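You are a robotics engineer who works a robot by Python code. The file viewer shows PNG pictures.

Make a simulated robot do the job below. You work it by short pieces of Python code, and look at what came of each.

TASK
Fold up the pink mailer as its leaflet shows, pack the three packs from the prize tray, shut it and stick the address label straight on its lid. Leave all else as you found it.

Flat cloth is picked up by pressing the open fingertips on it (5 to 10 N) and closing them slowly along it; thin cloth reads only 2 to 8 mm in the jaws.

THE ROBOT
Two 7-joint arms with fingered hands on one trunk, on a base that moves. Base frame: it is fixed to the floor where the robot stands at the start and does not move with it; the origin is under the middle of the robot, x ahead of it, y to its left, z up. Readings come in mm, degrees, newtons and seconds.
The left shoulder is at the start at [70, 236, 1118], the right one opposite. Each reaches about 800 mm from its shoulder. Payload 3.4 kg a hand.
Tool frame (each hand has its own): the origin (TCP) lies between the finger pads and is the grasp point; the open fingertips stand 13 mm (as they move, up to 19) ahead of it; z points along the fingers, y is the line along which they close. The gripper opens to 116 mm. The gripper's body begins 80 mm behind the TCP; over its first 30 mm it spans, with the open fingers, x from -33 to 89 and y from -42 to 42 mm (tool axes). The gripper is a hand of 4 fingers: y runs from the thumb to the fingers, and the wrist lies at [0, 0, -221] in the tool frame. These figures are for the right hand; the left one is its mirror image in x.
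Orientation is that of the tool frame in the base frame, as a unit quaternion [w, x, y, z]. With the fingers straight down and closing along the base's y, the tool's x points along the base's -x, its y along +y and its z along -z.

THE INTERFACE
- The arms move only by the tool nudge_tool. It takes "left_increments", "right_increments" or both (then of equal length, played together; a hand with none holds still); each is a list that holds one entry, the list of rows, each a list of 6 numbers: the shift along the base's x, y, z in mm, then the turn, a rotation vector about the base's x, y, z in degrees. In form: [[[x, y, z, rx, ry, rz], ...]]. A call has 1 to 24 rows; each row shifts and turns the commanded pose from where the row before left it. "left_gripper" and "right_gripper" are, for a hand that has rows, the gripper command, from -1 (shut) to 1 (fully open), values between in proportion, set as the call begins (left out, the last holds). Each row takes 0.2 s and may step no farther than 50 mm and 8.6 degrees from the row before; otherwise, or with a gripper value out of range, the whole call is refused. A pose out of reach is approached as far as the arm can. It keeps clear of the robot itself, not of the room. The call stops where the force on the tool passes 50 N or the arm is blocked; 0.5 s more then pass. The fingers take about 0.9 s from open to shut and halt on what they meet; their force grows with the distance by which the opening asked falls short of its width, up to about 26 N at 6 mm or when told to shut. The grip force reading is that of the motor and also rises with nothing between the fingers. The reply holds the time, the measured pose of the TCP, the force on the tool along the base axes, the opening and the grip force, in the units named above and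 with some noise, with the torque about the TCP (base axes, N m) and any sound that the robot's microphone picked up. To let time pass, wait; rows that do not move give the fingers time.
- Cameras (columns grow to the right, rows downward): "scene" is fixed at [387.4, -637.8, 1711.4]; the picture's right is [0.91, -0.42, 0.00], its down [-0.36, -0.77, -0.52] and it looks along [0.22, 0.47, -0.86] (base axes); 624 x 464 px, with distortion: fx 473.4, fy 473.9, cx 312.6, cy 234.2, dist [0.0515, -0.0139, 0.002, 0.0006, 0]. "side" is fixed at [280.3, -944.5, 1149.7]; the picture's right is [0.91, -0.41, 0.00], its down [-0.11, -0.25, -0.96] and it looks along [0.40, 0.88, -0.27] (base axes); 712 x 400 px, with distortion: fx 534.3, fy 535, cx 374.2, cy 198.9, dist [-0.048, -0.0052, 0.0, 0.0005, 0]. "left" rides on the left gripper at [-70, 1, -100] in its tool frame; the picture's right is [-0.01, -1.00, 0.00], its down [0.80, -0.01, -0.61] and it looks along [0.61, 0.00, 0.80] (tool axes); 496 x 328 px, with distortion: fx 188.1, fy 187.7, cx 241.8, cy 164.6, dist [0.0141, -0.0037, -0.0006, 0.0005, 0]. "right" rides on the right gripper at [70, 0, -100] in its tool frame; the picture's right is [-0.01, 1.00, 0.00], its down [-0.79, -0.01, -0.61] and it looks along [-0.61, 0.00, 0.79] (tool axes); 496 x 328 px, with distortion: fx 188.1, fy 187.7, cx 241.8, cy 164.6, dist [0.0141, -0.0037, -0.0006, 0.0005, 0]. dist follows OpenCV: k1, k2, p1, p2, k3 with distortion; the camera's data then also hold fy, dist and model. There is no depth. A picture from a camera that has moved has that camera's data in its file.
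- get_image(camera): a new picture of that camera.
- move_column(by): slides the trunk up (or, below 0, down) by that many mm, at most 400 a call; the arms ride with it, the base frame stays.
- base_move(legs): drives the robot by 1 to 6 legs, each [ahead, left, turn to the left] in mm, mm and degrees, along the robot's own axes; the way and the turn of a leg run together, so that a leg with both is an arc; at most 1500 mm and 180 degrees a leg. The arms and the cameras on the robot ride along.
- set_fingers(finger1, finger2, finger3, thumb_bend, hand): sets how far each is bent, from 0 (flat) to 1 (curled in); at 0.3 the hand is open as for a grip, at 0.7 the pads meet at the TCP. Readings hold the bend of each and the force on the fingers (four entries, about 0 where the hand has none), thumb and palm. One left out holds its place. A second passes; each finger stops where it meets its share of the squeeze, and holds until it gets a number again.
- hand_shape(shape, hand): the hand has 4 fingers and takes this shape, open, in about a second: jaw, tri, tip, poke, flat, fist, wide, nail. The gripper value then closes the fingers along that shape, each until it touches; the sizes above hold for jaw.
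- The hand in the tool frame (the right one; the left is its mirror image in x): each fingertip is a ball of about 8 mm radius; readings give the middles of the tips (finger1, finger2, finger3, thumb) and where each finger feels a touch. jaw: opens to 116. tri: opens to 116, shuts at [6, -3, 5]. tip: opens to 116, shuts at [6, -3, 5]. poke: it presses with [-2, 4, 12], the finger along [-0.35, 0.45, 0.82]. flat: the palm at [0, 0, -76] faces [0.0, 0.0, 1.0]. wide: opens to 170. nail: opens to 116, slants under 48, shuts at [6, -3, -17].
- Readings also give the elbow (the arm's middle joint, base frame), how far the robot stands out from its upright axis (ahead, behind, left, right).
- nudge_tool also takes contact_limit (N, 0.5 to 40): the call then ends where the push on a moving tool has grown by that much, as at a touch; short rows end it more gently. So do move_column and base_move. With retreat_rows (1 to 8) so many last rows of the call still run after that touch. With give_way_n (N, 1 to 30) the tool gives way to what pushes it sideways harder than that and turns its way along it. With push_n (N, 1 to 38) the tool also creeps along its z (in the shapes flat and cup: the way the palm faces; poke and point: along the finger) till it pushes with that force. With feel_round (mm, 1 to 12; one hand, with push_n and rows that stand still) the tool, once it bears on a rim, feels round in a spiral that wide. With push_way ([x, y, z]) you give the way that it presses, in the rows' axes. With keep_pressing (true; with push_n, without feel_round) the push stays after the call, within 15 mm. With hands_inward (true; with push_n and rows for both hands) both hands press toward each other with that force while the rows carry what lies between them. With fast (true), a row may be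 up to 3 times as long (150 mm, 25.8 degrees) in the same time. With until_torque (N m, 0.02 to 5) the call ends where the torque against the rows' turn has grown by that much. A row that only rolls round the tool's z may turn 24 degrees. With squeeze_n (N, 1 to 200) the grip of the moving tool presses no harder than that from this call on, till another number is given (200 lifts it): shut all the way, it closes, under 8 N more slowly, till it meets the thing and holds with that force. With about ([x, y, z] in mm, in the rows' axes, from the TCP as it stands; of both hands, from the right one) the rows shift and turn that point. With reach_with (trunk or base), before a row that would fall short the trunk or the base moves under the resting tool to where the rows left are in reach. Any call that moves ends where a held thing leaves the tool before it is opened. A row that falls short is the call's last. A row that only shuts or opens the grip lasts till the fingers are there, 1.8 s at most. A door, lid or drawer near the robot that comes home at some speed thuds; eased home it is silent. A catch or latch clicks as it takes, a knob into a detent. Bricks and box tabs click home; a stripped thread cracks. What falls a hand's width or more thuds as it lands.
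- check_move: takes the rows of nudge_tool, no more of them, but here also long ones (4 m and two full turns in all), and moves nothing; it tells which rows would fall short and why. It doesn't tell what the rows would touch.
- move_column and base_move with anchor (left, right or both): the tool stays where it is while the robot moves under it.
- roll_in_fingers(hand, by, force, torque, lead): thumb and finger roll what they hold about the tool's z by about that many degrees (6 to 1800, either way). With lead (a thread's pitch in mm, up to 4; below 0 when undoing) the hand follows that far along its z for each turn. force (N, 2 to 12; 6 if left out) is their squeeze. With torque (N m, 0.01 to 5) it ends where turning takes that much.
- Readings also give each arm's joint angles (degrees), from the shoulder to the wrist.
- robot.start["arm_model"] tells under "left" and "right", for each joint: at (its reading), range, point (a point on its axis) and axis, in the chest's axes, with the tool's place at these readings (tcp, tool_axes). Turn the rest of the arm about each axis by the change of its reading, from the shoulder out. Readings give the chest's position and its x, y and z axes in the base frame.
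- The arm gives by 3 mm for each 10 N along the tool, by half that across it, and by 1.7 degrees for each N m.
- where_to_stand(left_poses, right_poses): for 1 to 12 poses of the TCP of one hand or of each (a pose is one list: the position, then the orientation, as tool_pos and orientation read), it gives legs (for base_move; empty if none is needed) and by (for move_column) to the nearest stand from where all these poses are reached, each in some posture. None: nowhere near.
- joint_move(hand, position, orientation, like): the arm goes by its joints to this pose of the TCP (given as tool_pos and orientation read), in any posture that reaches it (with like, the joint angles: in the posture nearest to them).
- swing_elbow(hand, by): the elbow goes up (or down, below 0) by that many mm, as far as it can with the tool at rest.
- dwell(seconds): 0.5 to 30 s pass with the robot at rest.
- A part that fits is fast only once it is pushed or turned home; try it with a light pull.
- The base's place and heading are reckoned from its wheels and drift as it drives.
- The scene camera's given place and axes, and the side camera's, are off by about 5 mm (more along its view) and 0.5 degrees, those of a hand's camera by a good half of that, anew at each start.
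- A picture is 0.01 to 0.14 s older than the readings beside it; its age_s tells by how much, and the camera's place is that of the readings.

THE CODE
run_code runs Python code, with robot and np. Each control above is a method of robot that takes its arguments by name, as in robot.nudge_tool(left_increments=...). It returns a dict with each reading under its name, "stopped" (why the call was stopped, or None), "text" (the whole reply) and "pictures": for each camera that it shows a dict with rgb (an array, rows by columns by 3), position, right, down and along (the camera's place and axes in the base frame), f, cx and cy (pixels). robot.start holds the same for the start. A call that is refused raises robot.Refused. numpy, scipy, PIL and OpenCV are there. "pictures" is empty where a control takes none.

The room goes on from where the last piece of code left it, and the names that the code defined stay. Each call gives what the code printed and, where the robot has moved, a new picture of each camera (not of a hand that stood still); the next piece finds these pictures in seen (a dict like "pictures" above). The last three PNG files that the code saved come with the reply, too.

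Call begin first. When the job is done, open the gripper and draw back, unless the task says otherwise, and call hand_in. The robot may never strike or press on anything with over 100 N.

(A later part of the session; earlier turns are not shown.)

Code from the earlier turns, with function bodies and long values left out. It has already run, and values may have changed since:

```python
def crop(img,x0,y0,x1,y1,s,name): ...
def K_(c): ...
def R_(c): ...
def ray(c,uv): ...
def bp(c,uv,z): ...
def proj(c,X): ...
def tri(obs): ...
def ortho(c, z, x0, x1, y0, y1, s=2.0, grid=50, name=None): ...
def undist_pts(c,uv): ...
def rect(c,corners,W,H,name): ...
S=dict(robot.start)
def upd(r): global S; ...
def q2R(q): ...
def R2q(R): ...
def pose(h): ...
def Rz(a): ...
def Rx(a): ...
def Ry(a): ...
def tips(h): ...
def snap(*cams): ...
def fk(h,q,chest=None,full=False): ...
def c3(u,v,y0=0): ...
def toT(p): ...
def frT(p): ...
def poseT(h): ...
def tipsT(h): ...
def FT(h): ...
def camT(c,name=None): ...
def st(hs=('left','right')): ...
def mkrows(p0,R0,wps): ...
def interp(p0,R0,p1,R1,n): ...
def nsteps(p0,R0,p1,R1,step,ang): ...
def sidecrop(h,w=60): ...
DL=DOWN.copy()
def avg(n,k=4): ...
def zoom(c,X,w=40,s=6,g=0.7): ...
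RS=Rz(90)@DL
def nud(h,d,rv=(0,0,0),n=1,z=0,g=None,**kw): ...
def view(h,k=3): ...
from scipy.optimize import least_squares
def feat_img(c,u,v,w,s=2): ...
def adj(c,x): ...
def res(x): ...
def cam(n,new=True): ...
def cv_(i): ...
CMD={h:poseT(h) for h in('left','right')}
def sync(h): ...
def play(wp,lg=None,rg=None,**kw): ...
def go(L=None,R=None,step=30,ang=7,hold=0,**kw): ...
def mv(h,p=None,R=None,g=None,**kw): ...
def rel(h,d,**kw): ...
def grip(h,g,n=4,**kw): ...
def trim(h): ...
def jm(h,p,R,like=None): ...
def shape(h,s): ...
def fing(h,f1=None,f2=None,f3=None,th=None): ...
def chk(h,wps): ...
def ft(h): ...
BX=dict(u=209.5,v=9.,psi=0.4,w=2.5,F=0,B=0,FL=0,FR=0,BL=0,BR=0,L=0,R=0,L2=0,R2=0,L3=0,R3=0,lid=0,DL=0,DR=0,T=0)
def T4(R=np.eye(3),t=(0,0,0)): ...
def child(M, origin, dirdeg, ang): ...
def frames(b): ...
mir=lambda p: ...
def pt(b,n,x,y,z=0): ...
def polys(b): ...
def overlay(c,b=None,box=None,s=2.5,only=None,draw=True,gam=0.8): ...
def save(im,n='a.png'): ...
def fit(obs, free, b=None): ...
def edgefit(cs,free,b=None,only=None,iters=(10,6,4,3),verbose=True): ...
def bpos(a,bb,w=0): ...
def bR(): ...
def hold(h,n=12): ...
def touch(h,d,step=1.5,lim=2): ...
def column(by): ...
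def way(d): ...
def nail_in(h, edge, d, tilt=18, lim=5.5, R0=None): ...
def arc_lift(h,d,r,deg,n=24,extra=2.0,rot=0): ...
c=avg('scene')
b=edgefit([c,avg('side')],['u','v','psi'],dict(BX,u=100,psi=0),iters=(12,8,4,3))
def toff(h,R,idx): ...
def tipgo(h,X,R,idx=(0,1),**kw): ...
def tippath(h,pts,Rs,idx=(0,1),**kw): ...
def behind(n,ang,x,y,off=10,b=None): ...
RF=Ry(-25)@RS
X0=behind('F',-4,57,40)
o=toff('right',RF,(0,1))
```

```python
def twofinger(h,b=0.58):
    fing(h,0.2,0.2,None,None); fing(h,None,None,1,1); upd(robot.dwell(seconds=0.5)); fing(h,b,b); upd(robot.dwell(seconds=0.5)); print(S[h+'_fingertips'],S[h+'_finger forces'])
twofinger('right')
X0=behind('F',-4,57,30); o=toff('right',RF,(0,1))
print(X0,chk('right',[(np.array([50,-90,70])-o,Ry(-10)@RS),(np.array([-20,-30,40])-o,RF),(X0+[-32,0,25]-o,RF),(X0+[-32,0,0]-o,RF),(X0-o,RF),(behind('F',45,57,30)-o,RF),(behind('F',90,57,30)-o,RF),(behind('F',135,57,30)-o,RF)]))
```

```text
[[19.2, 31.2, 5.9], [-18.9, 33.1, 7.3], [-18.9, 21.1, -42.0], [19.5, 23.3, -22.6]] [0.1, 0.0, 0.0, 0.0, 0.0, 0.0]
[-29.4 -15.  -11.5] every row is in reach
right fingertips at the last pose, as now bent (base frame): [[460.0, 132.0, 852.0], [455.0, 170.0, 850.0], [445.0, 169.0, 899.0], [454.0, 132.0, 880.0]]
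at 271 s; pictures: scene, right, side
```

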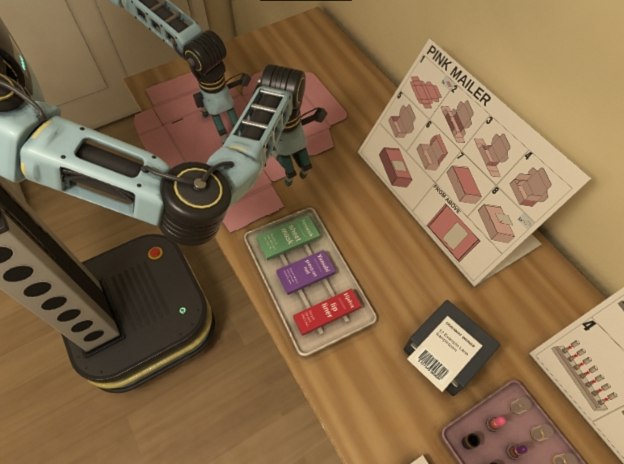

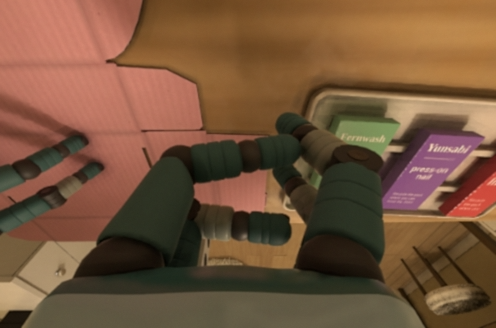

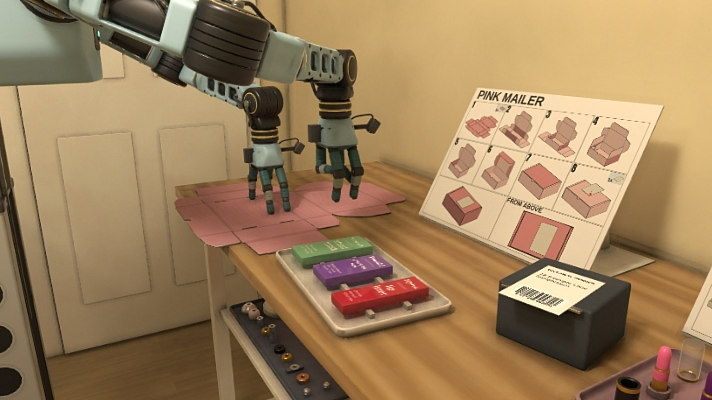

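```python
tipgo('right',(50,-90,70),Ry(-10)@RS); tipgo('right',(-20,-30,40),RF); tipgo('right',X0+[-32,0,25],RF); trim('right')
tipgo('right',X0+[-32,0,-2],RF,step=10,hold=1); ft('right')
tipgo('right',X0+[0,0,-2],RF,step=8,contact_limit=5); ft('right')
a0=-4
for a in (10,20,35,50,70,90):
    angs=np.linspace(a0,a,5)[1:].tolist()+[a]*3; a0=a
    tippath('right',[behind('F',x,57,30) for x in angs],RF)
    print(a,FT('right'),S['right_finger forces'],FT('left'))
b=dict(BX,F=90); save(overlay(cam('side'),b,(160,130,420,280),5)); save(overlay(cam('right'),b),'b.png')
```

```text
trim right [0.6 0.2 2.1] [ 0.3  0.1 -0.1]
right p [-36.7 -14.7   1.6] F [ 0.5 -0.  -0.1] ff [0.0, 0.1, 0.0, 0.0, 0.0, 0.0] tips [[-60.9, -33.9, -15.4], [-59.6, 4.0, -14.6], [-73.6, 4.3, 30.6], [-67.4, -34.1, 12.2]]
  STOP: stopped in row 4 (right hand): the force on the tool changed by as much as was asked; the commanded pose now lies on the row's line, as far along as the tool got
right p [-10.9 -14.9   1.1] F [-3.8 -0.9 -0.4] ff [0.9, 5.8, 0.0, 0.0, 0.0, 0.1] tips [[-32.8, -34.4, -14.6], [-31.5, 3.7, -13.1], [-47.8, 4.0, 30.2], [-41.5, -34.4, 11.7]]
10 [-2.7 -0.1 -2.6] [1.4, 1.7, 0.0, 0.0, 0.0, 0.0] [ 2.2  1.  11.9]
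20 [-4.1  0.5 -2.5] [1.9, 3.0, 0.1, 0.1, 0.1, 0.0] [ 2.9 -0.7 12.4]
35 [-2.7  0.1 -2.8] [1.8, 2.6, 0.0, 0.1, 0.1, 0.1] [ 5.1 -1.3 10.9]
50 [-4.4  0.8 -2.8] [1.6, 3.6, 0.1, 0.0, 0.0, 0.0] [ 4.1 -1.8 13.7]
70 [-5.1  2.5 -2.9] [2.3, 3.5, 0.0, 0.1, 0.0, 0.0] [ 5.4 -1.3 11.7]
90 [-4.7  0.9 -2.6] [1.5, 3.6, 0.0, 0.0, 0.0, 0.0] [ 4.9 -1.3 12. ]
at 292 s; pictures: scene, right, left, side, a.png, b.png
```

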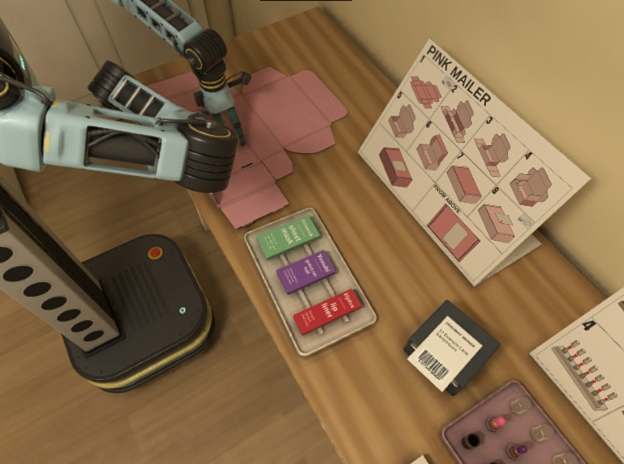

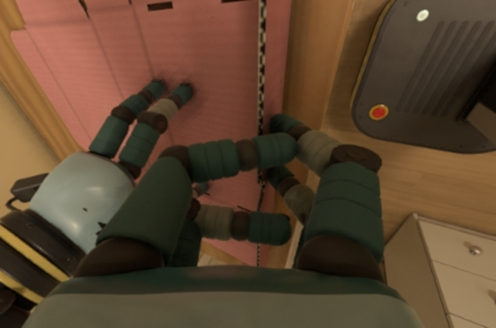

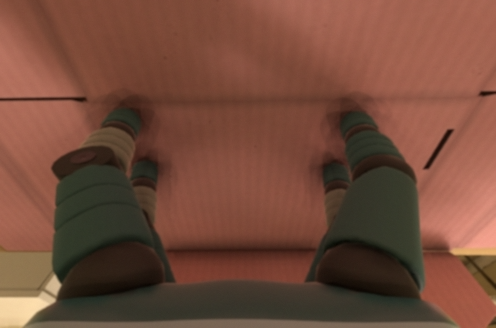

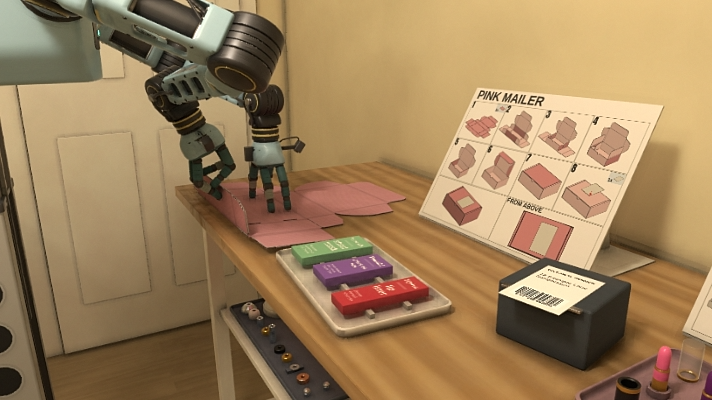

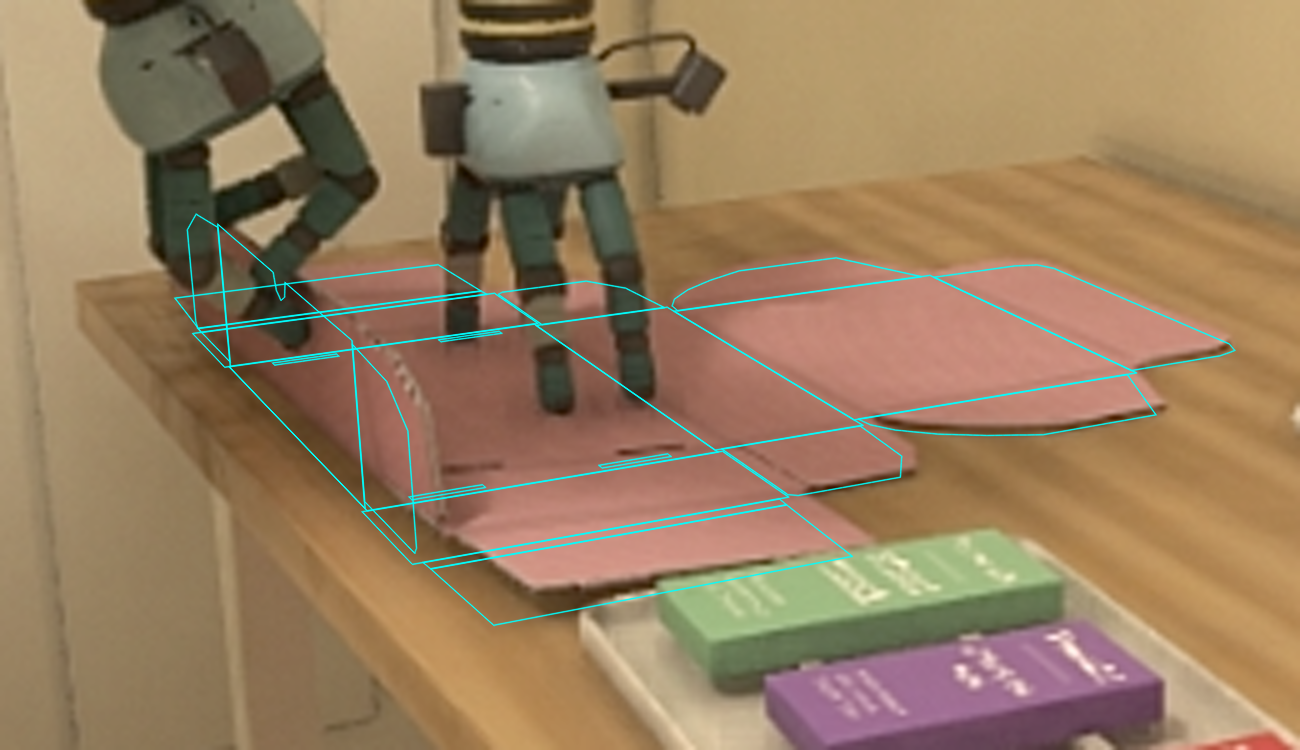

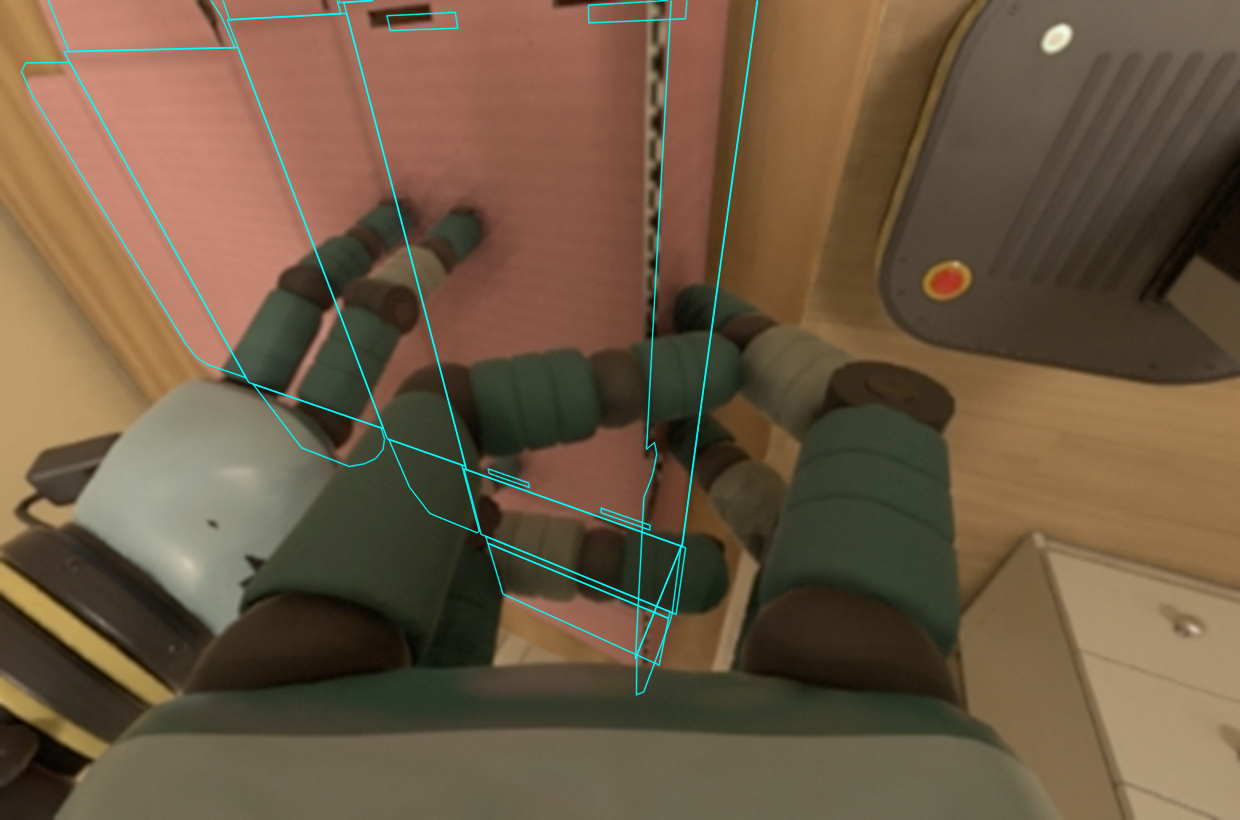

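```python
rel('right',(-45,0,10),step=6); ft('right'); ft('left')
cs_,cd,cr,cl=avg('scene'),avg('side'),avg('right'),avg('left')
b=edgefit([cs_,cd],['u','v','psi'],dict(BX,F=60,u=106),only=['R3','L3','T','DL','DR','BR'])
b=edgefit([cd,cr],['F'],dict(b,F=55),only=['F','FR','FL'])
save(overlay(cd,b,(160,130,420,280),5)); save(overlay(cr,b),'b.png')
```

```text
STOP: stopped in row 6 (right hand): the held thing left the tool; the commanded pose is now the measured one
right p [ 20.6 -13.8  82.4] F [-3.9  0.5  4.1] ff [5.6, 0.0, 0.0, 0.0, 0.0, 0.1] tips [[-2.3, -32.9, 66.4], [-2.5, 4.3, 67.1], [-16.3, 5.1, 111.5], [-8.6, -32.9, 91.2]]
left p [145.5  37.8  14.3] F [ 2.7 -2.1  9.2] ff [1.7, 3.8, 3.2, 0.0, 0.6, 0.1] tips [[164.2, 104.3, 10.3], [126.6, 103.7, 9.8], [126.4, -27.1, 9.2], [164.6, -28.2, 10.6]]
edgefit 262 {'u': 105.3, 'v': 14.7, 'psi': 1.7} med 0.39
edgefit 35 {'F': 48.8} med 0.14
at 293 s; pictures: scene, right, left, side, a.png, b.png
```

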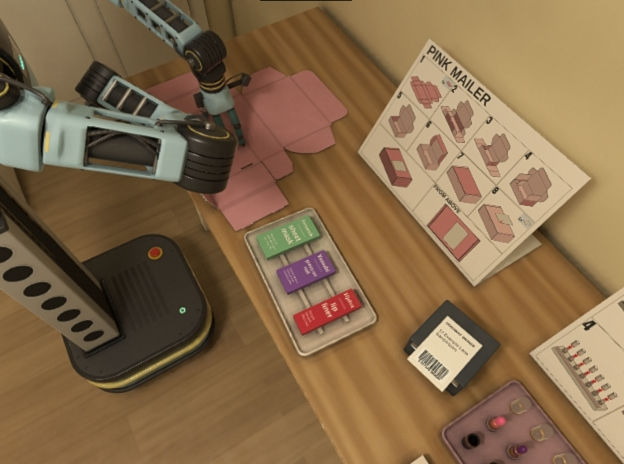

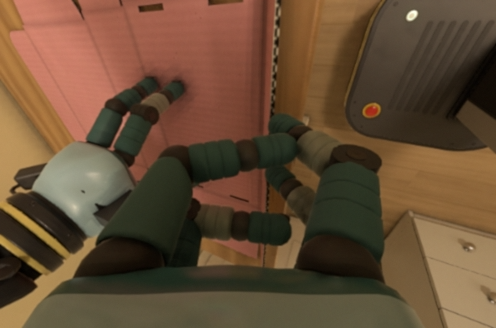

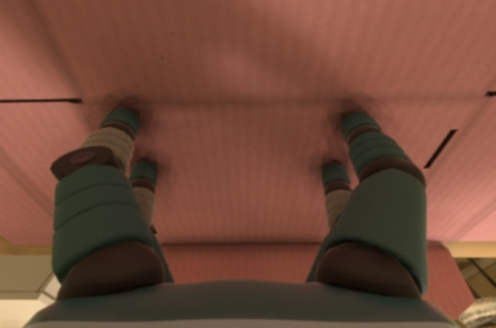

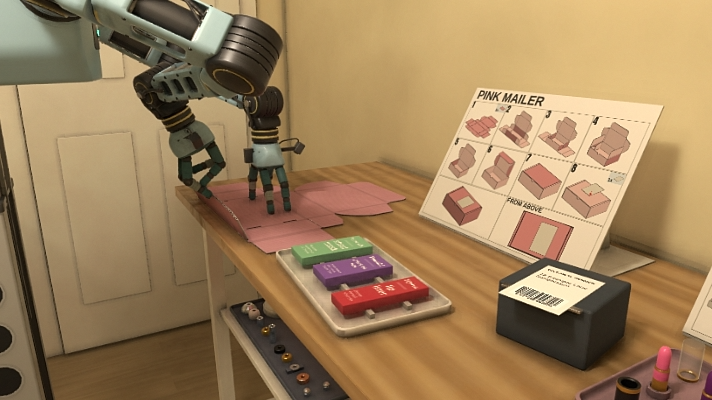

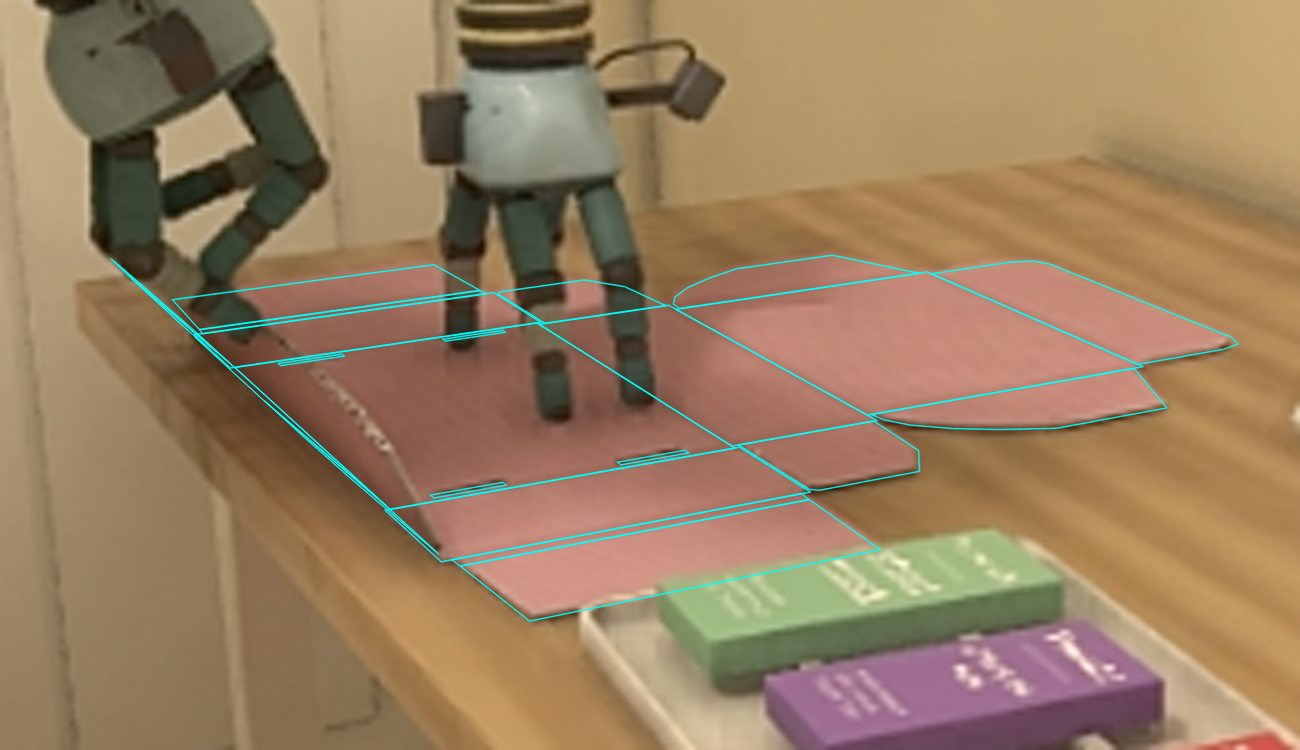

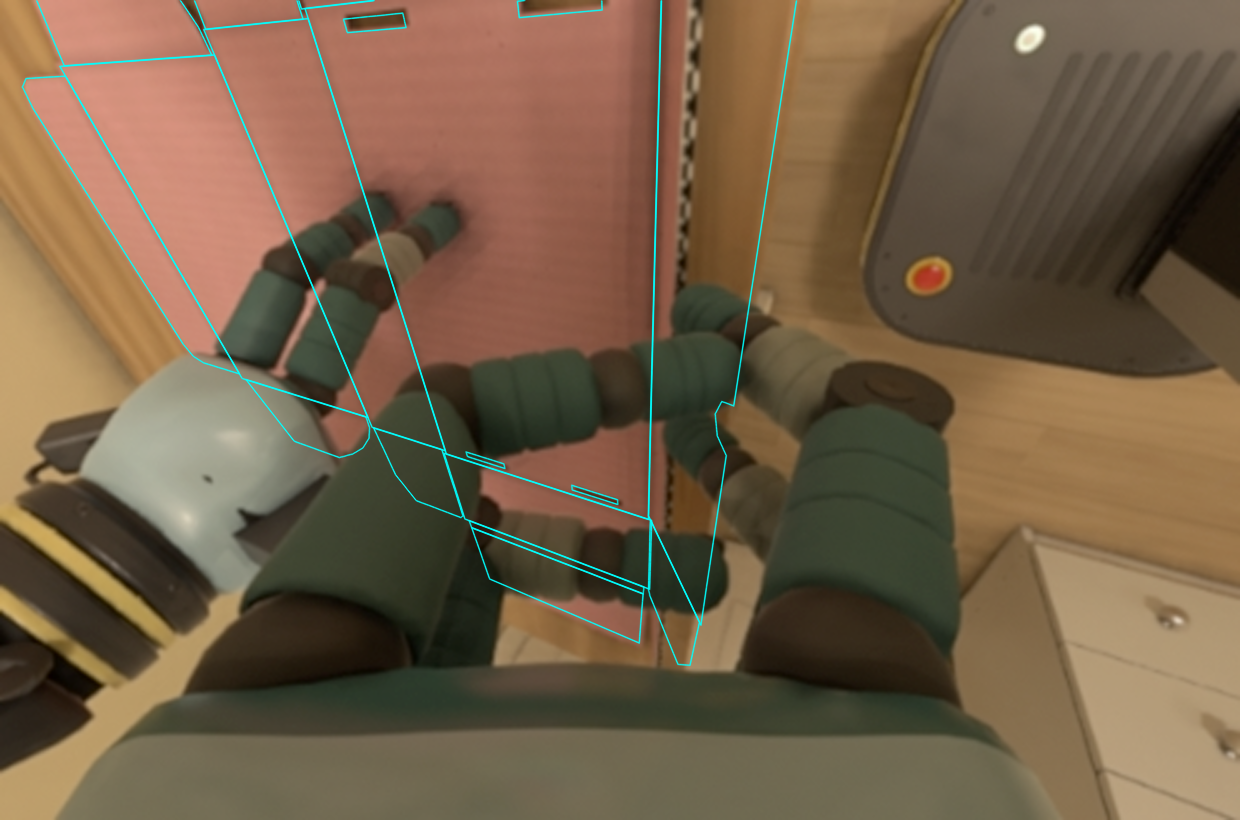

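```python
rel('right',(-30,0,8),step=6); sync('right'); ft('right')
if abs(FT('right')[0])>1.5: rel('right',(-20,0,8),step=6); ft('right')
cs_,cd,cr,cl=avg('scene'),avg('side'),avg('right'),avg('left')
BX.update(edgefit([cs_,cd],['u','v','psi'],dict(b,F=60),only=['R3','L3','T','DL','DR','BR']))
save(np.vstack([overlay(cd,dict(BX,F=65),(160,130,420,280),5),overlay(cd,b,(160,130,420,280),5,draw=False)])); save(overlay(cr,dict(BX,F=65)),'b.png')
```

```text
right p [ -8.  -15.2  89.3] F [-0.6 -0.   1.2] ff [0.0, 0.1, 0.0, 0.1, 0.0, 0.1] tips [[-32.5, -34.7, 72.7], [-31.0, 2.9, 73.9], [-45.0, 3.7, 118.3], [-39.3, -34.4, 99.0]]
edgefit 271 {'u': 105.2, 'v': 14.7, 'psi': 1.8} med 0.42
at 295 s; pictures: scene, right, side, a.png, b.png
```

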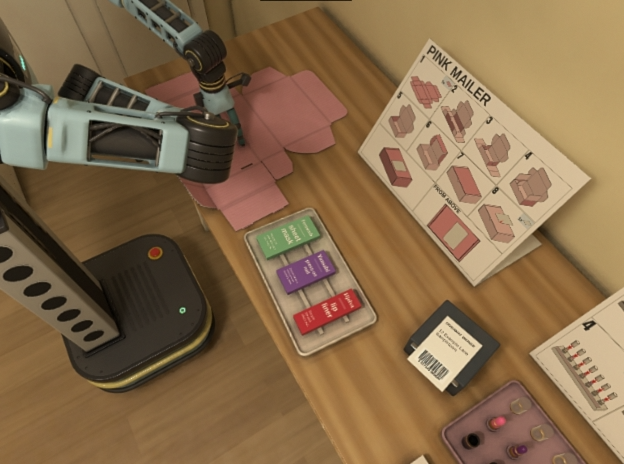

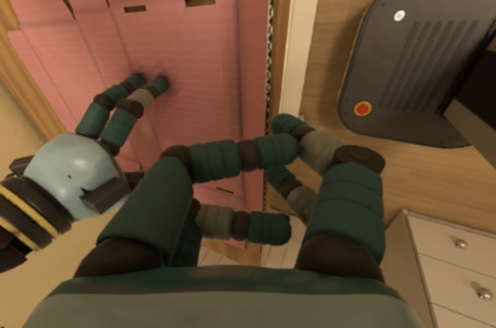

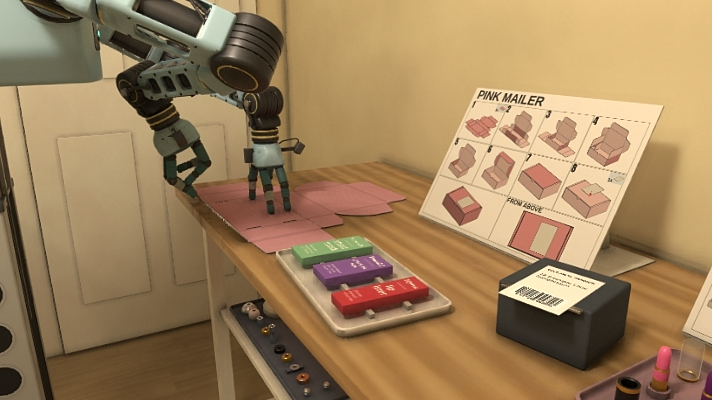

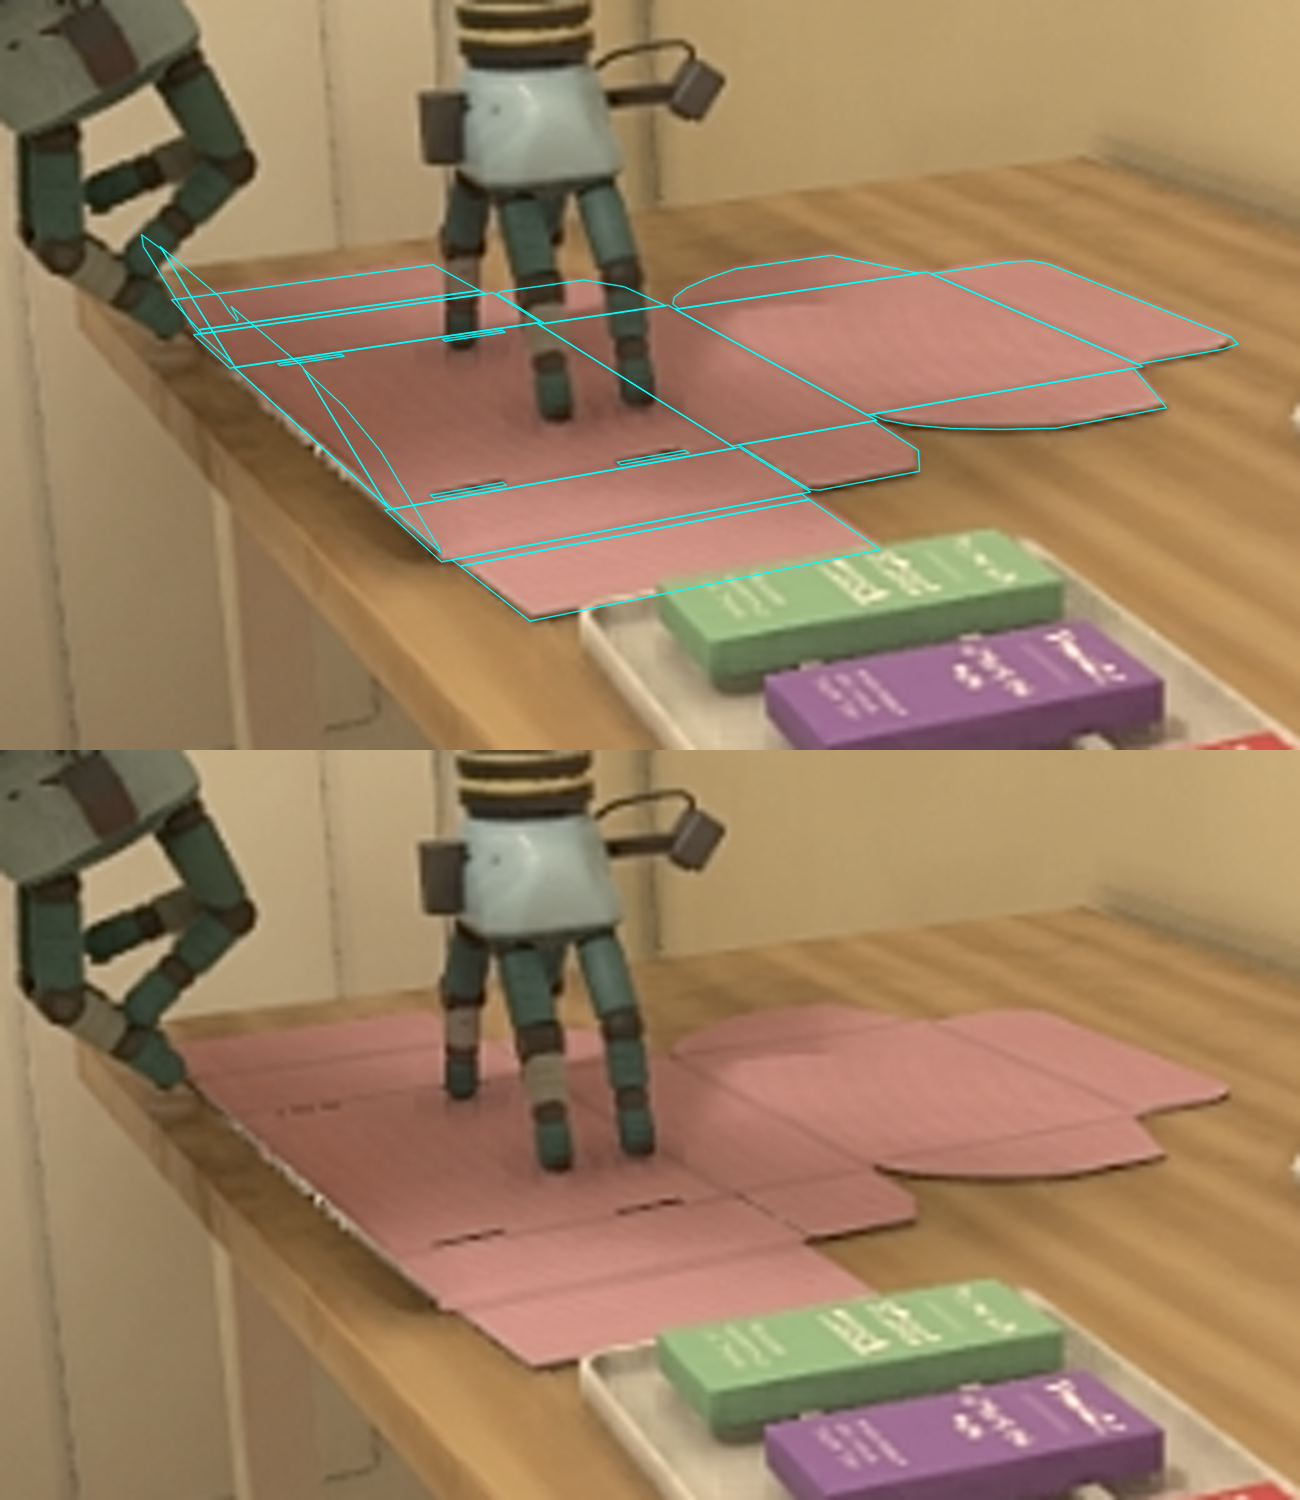

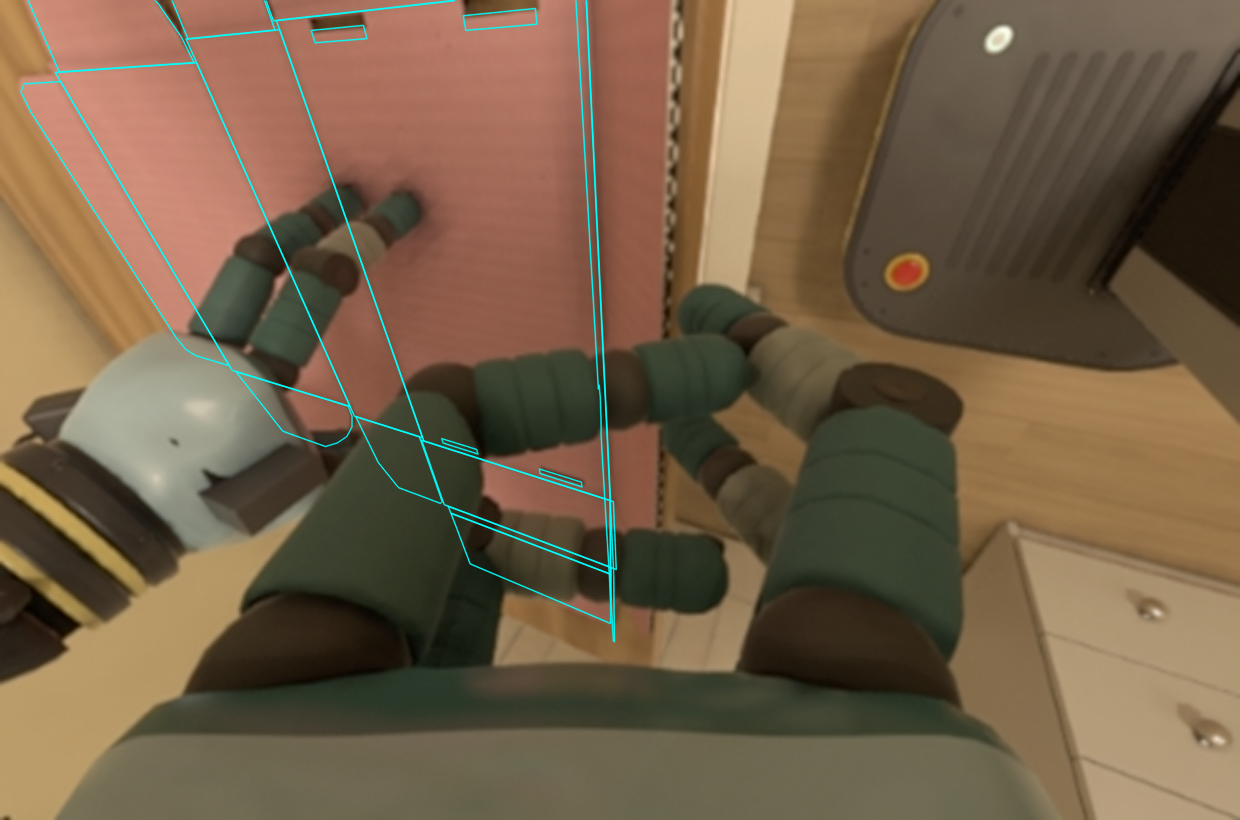

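```python
def fitline(obs,free,b=None):
    # obs: (cam, uv, panel, (x0,y0),(x1,y1)): pixel lies on that edge
    b=dict(b or BX)
    def r(x):
        bb=dict(b,**dict(zip(free,x))); out=[]
        for c,uv,n,A,B in obs:
            d=ray(c,uv)[0]; a=pt(bb,n,*A); e=pt(bb,n,*B)-a; nn=np.cross(d,e); out.append(nn@(a-c['position'])/np.linalg.norm(nn))
        return np.r_[out,(x-x0)*0.003]
    x0=np.array([b[k] for k in free],float); s=least_squares(r,x0)
    print('fit',dict(zip(free,s.x.round(1).tolist())),'res',r(s.x)[:len(obs)].round(1)); return dict(b,**dict(zip(free,s.x)))
BX.update(fitline([(cr,(675/2.5,100/2.5),'F',(68,0),(68,1)),(cr,(662/2.5,490/2.5),'F',(68,0),(68,1))],['F']))
sync('left'); hold('left',24)
RF=bR()@Ry(-32)@RS
tipgo('right',behind('F',30,75,10,14),RF,step=10); tipgo('right',behind('F',35,58,10,12),RF,step=10)
angs=np.linspace(40,120,17); rr=np.linspace(57,50,17)
tippath('right',[behind('F',a,r,10,9.5) for a,r in zip(angs,rr)]+[behind('F',120,50,10,9.5)]*3,RF); ft('right'); ft('left')
cd=avg('side'); cr=avg('right'); b=dict(BX,F=120)
save(overlay(cd,b,(160,130,420,280),5)); save(overlay(cr,b),'b.png')
```

```text
fit {'F': 45.5} res [ 0.6 -0.6]
left p [145.7  37.7  13.8] F [ 0.8  2.1 25. ] ff [5.1, 7.9, 6.8, 0.0, 5.2, 0.1] tips [[164.0, 104.3, 8.8], [126.4, 103.5, 9.4], [127.0, -28.8, 8.2], [163.8, -27.8, 9.2]]
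right p [68.2  3.9 70.6] F [-3.1  1.4  3.1] ff [4.8, 0.1, 0.1, 0.0, 0.0, 0.0] tips [[47.9, -15.6, 51.0], [45.7, 21.6, 52.7], [27.5, 21.5, 95.1], [38.4, -16.4, 75.8]]
left p [145.7  36.9  13.5] F [ 1.2 -0.4 24. ] ff [5.0, 8.0, 6.3, 0.1, 4.0, 0.0] tips [[164.0, 102.6, 9.1], [126.8, 102.9, 8.7], [126.6, -30.1, 9.5], [164.4, -29.2, 9.3]]
at 304 s; pictures: scene, right, side, a.png, b.png
```

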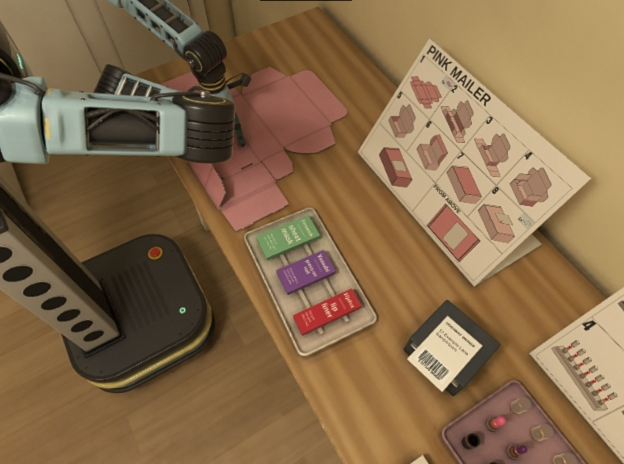

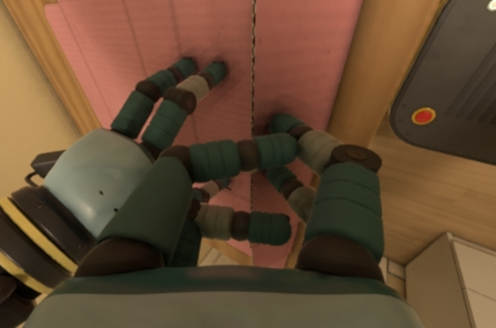

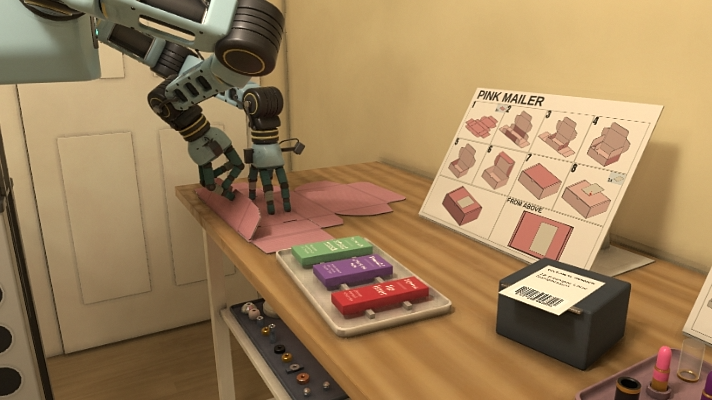

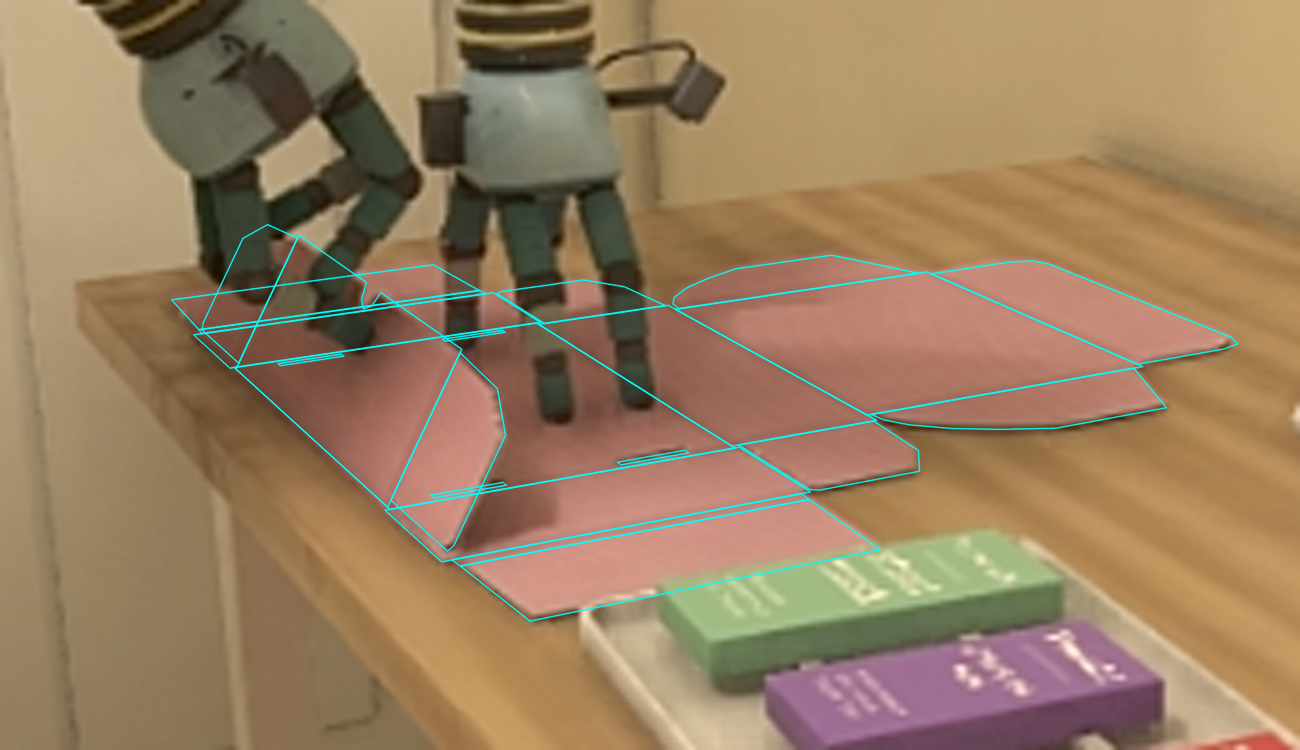

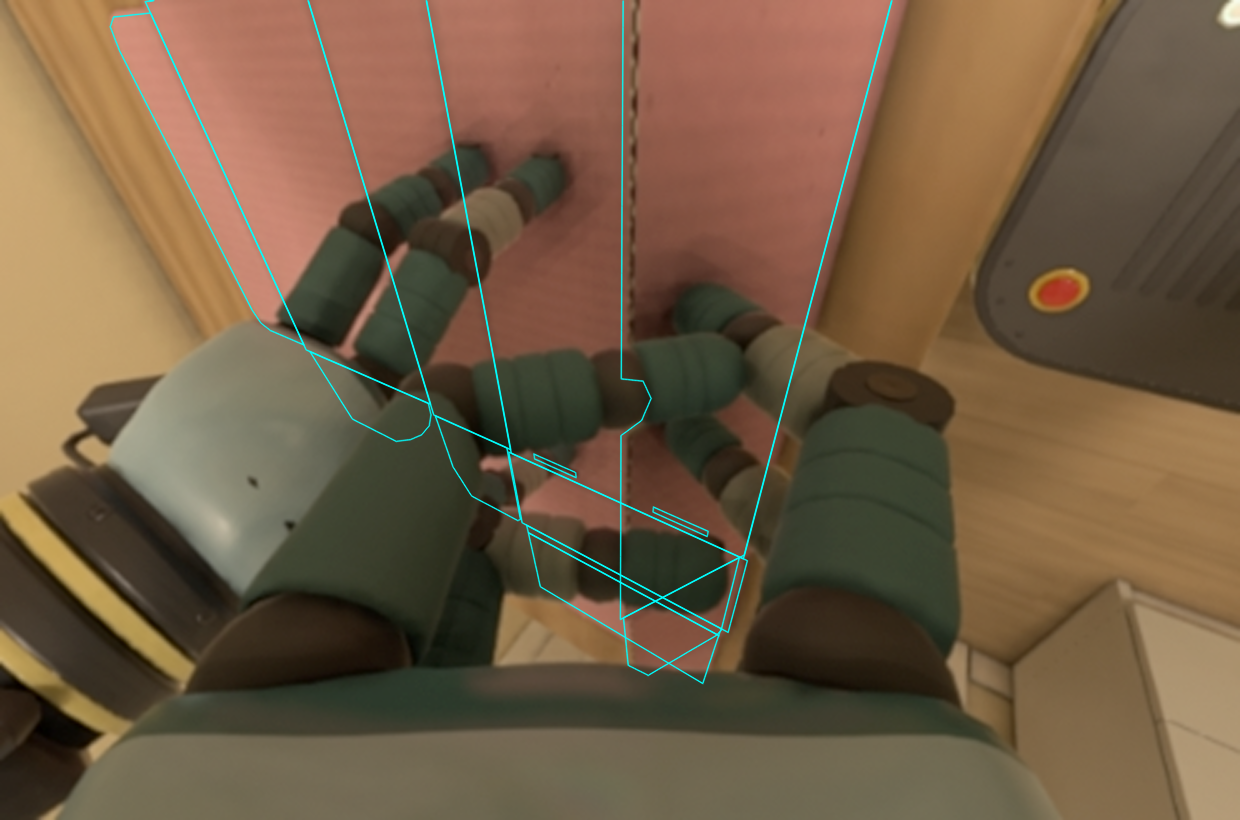

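```python
def runall(f,*a,**k):
    # repeat a move that the robot ends because it thinks a held thing left
    for i in range(3):
        r=f(*a,**k)
        if not(r['stopped'] and 'left the tool' in r['stopped']): return r
    return r
tippath('right',[behind('F',a,50,10,9.5) for a in np.linspace(115,55,10)],RF); runall(tipgo,'right',behind('F',50,55,10,12),RF,step=8); ft('right')
cd=avg('side'); cr=avg('right'); b=edgefit([cd],['F'],dict(BX,F=82),only=['F','FR','FL'])
b=dict(BX,F=82)
save(overlay(cd,b,(160,130,420,280),5)); save(overlay(cr,b),'b.png')
```

```text
right p [ 7.3  0.9 56. ] F [-1.   0.4 -0.1] ff [0.0, 0.0, 0.0, 0.0, 0.0, 0.0] tips [[-14.1, -18.6, 35.7], [-13.4, 19.7, 37.4], [-33.4, 18.5, 80.4], [-25.0, -20.2, 61.7]]
edgefit 30 {'F': 100.8} med 1.13
at 308 s; pictures: scene, right, side, a.png, b.png
```

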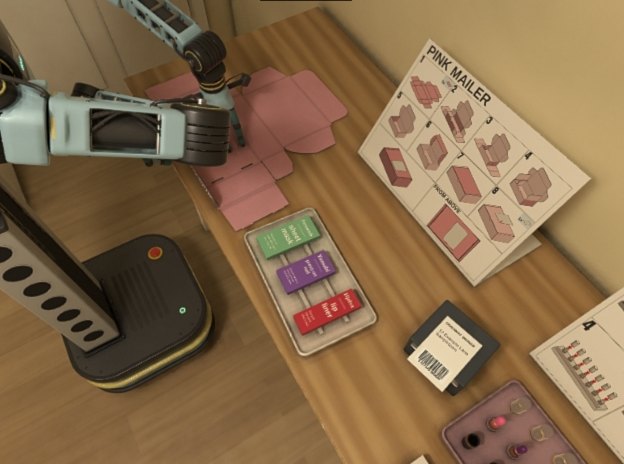

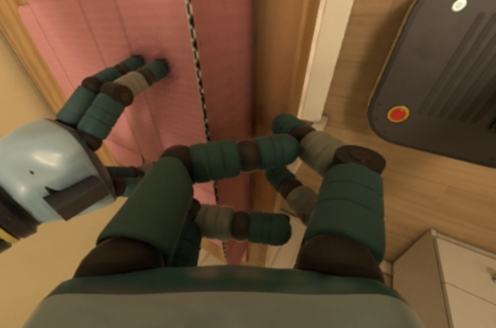

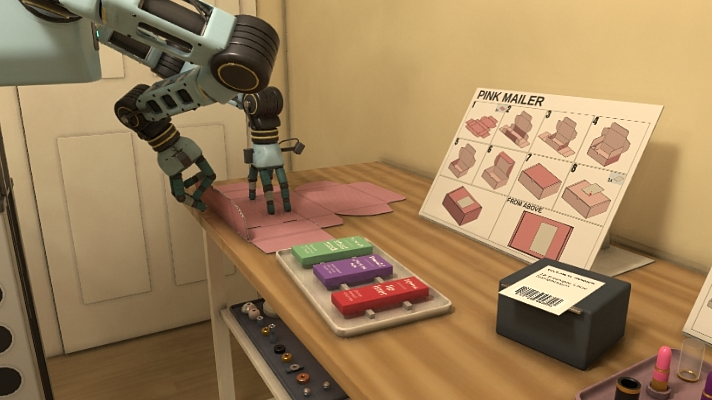

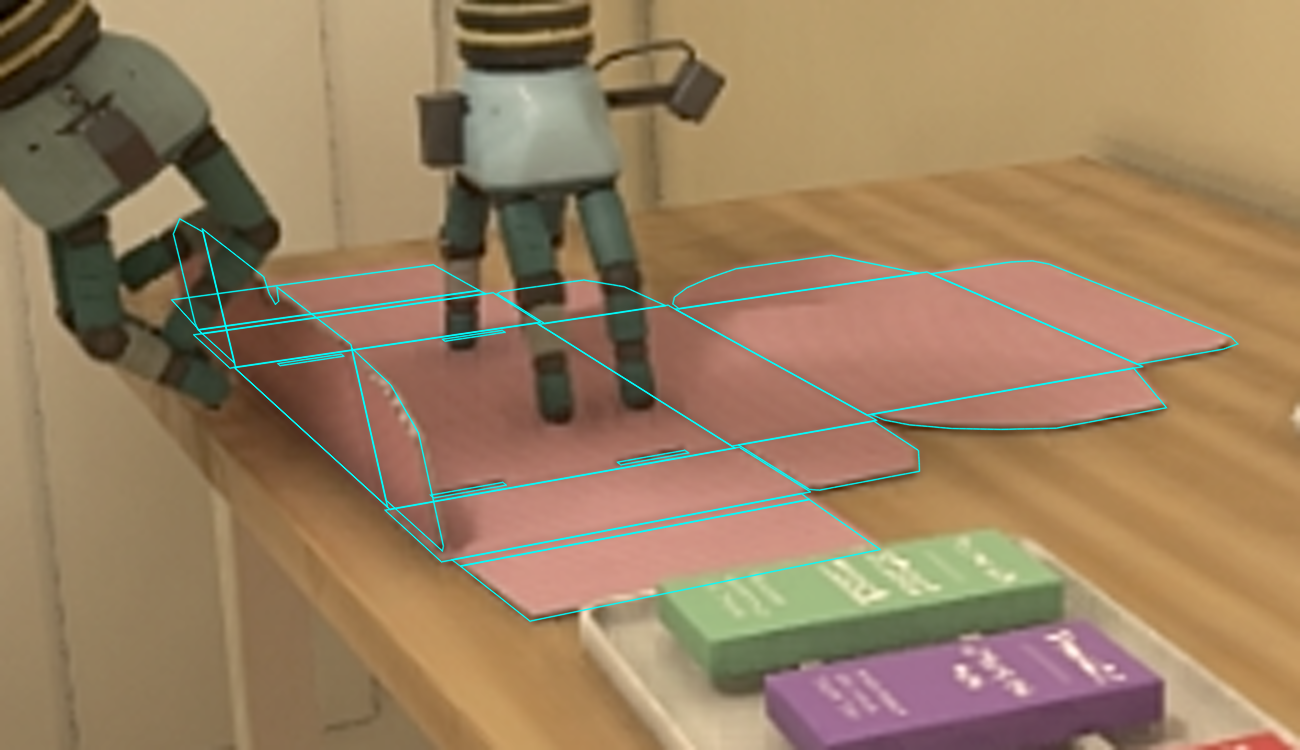

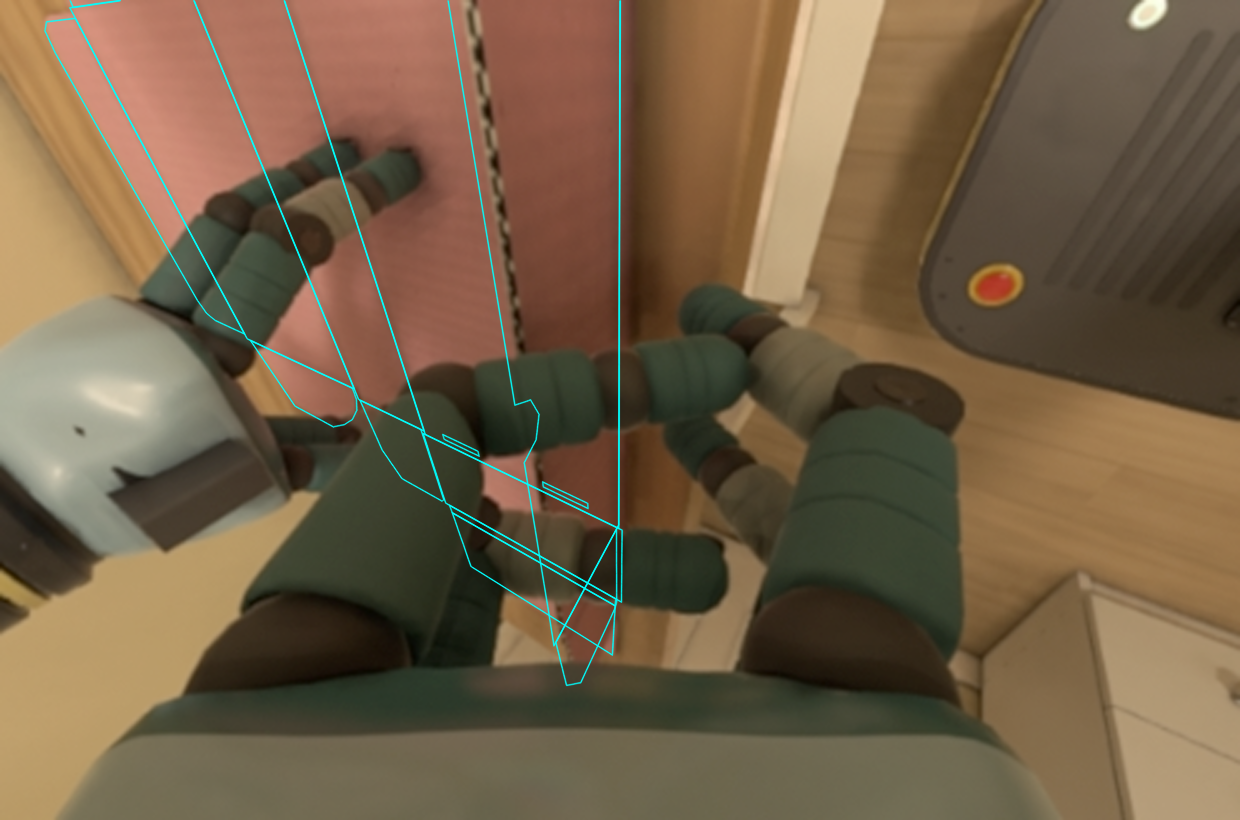

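```python
tippath('right',[behind('F',a,50,10,9.5) for a in np.linspace(70,129,14)]+[behind('F',129,50,10,9.5)]*3,RF); ft('right')
tippath('right',[behind('F',a,50,10,9.5) for a in np.linspace(124,65,10)],RF); runall(tipgo,'right',behind('F',60,55,10,12),RF,step=8); ft('right')
cd=avg('side'); cr=avg('right')
b=dict(BX,F=89)
save(overlay(cd,b,(160,130,420,280),5)); save(overlay(cr,b),'b.png')
```

```text
right p [74.5  3.5 67.4] F [-5.4 -0.2  2.1] ff [3.2, 1.9, 0.0, 0.0, 0.0, 0.0] tips [[54.9, -16.6, 48.4], [54.7, 21.9, 52.0], [33.9, 21.1, 92.1], [43.6, -16.9, 73.0]]
  STOP: stopped in row 6 (right hand): the held thing left the tool; the commanded pose is now the measured one
right p [15.2 -0.2 65.3] F [-0.  -0.3  0.1] ff [0.0, 0.0, 0.0, 0.0, 0.0, 0.0] tips [[-6.7, -20.0, 45.3], [-6.7, 17.5, 48.2], [-25.5, 17.5, 89.8], [-16.2, -20.5, 71.5]]
at 315 s; pictures: scene, right, side, a.png, b.png
```

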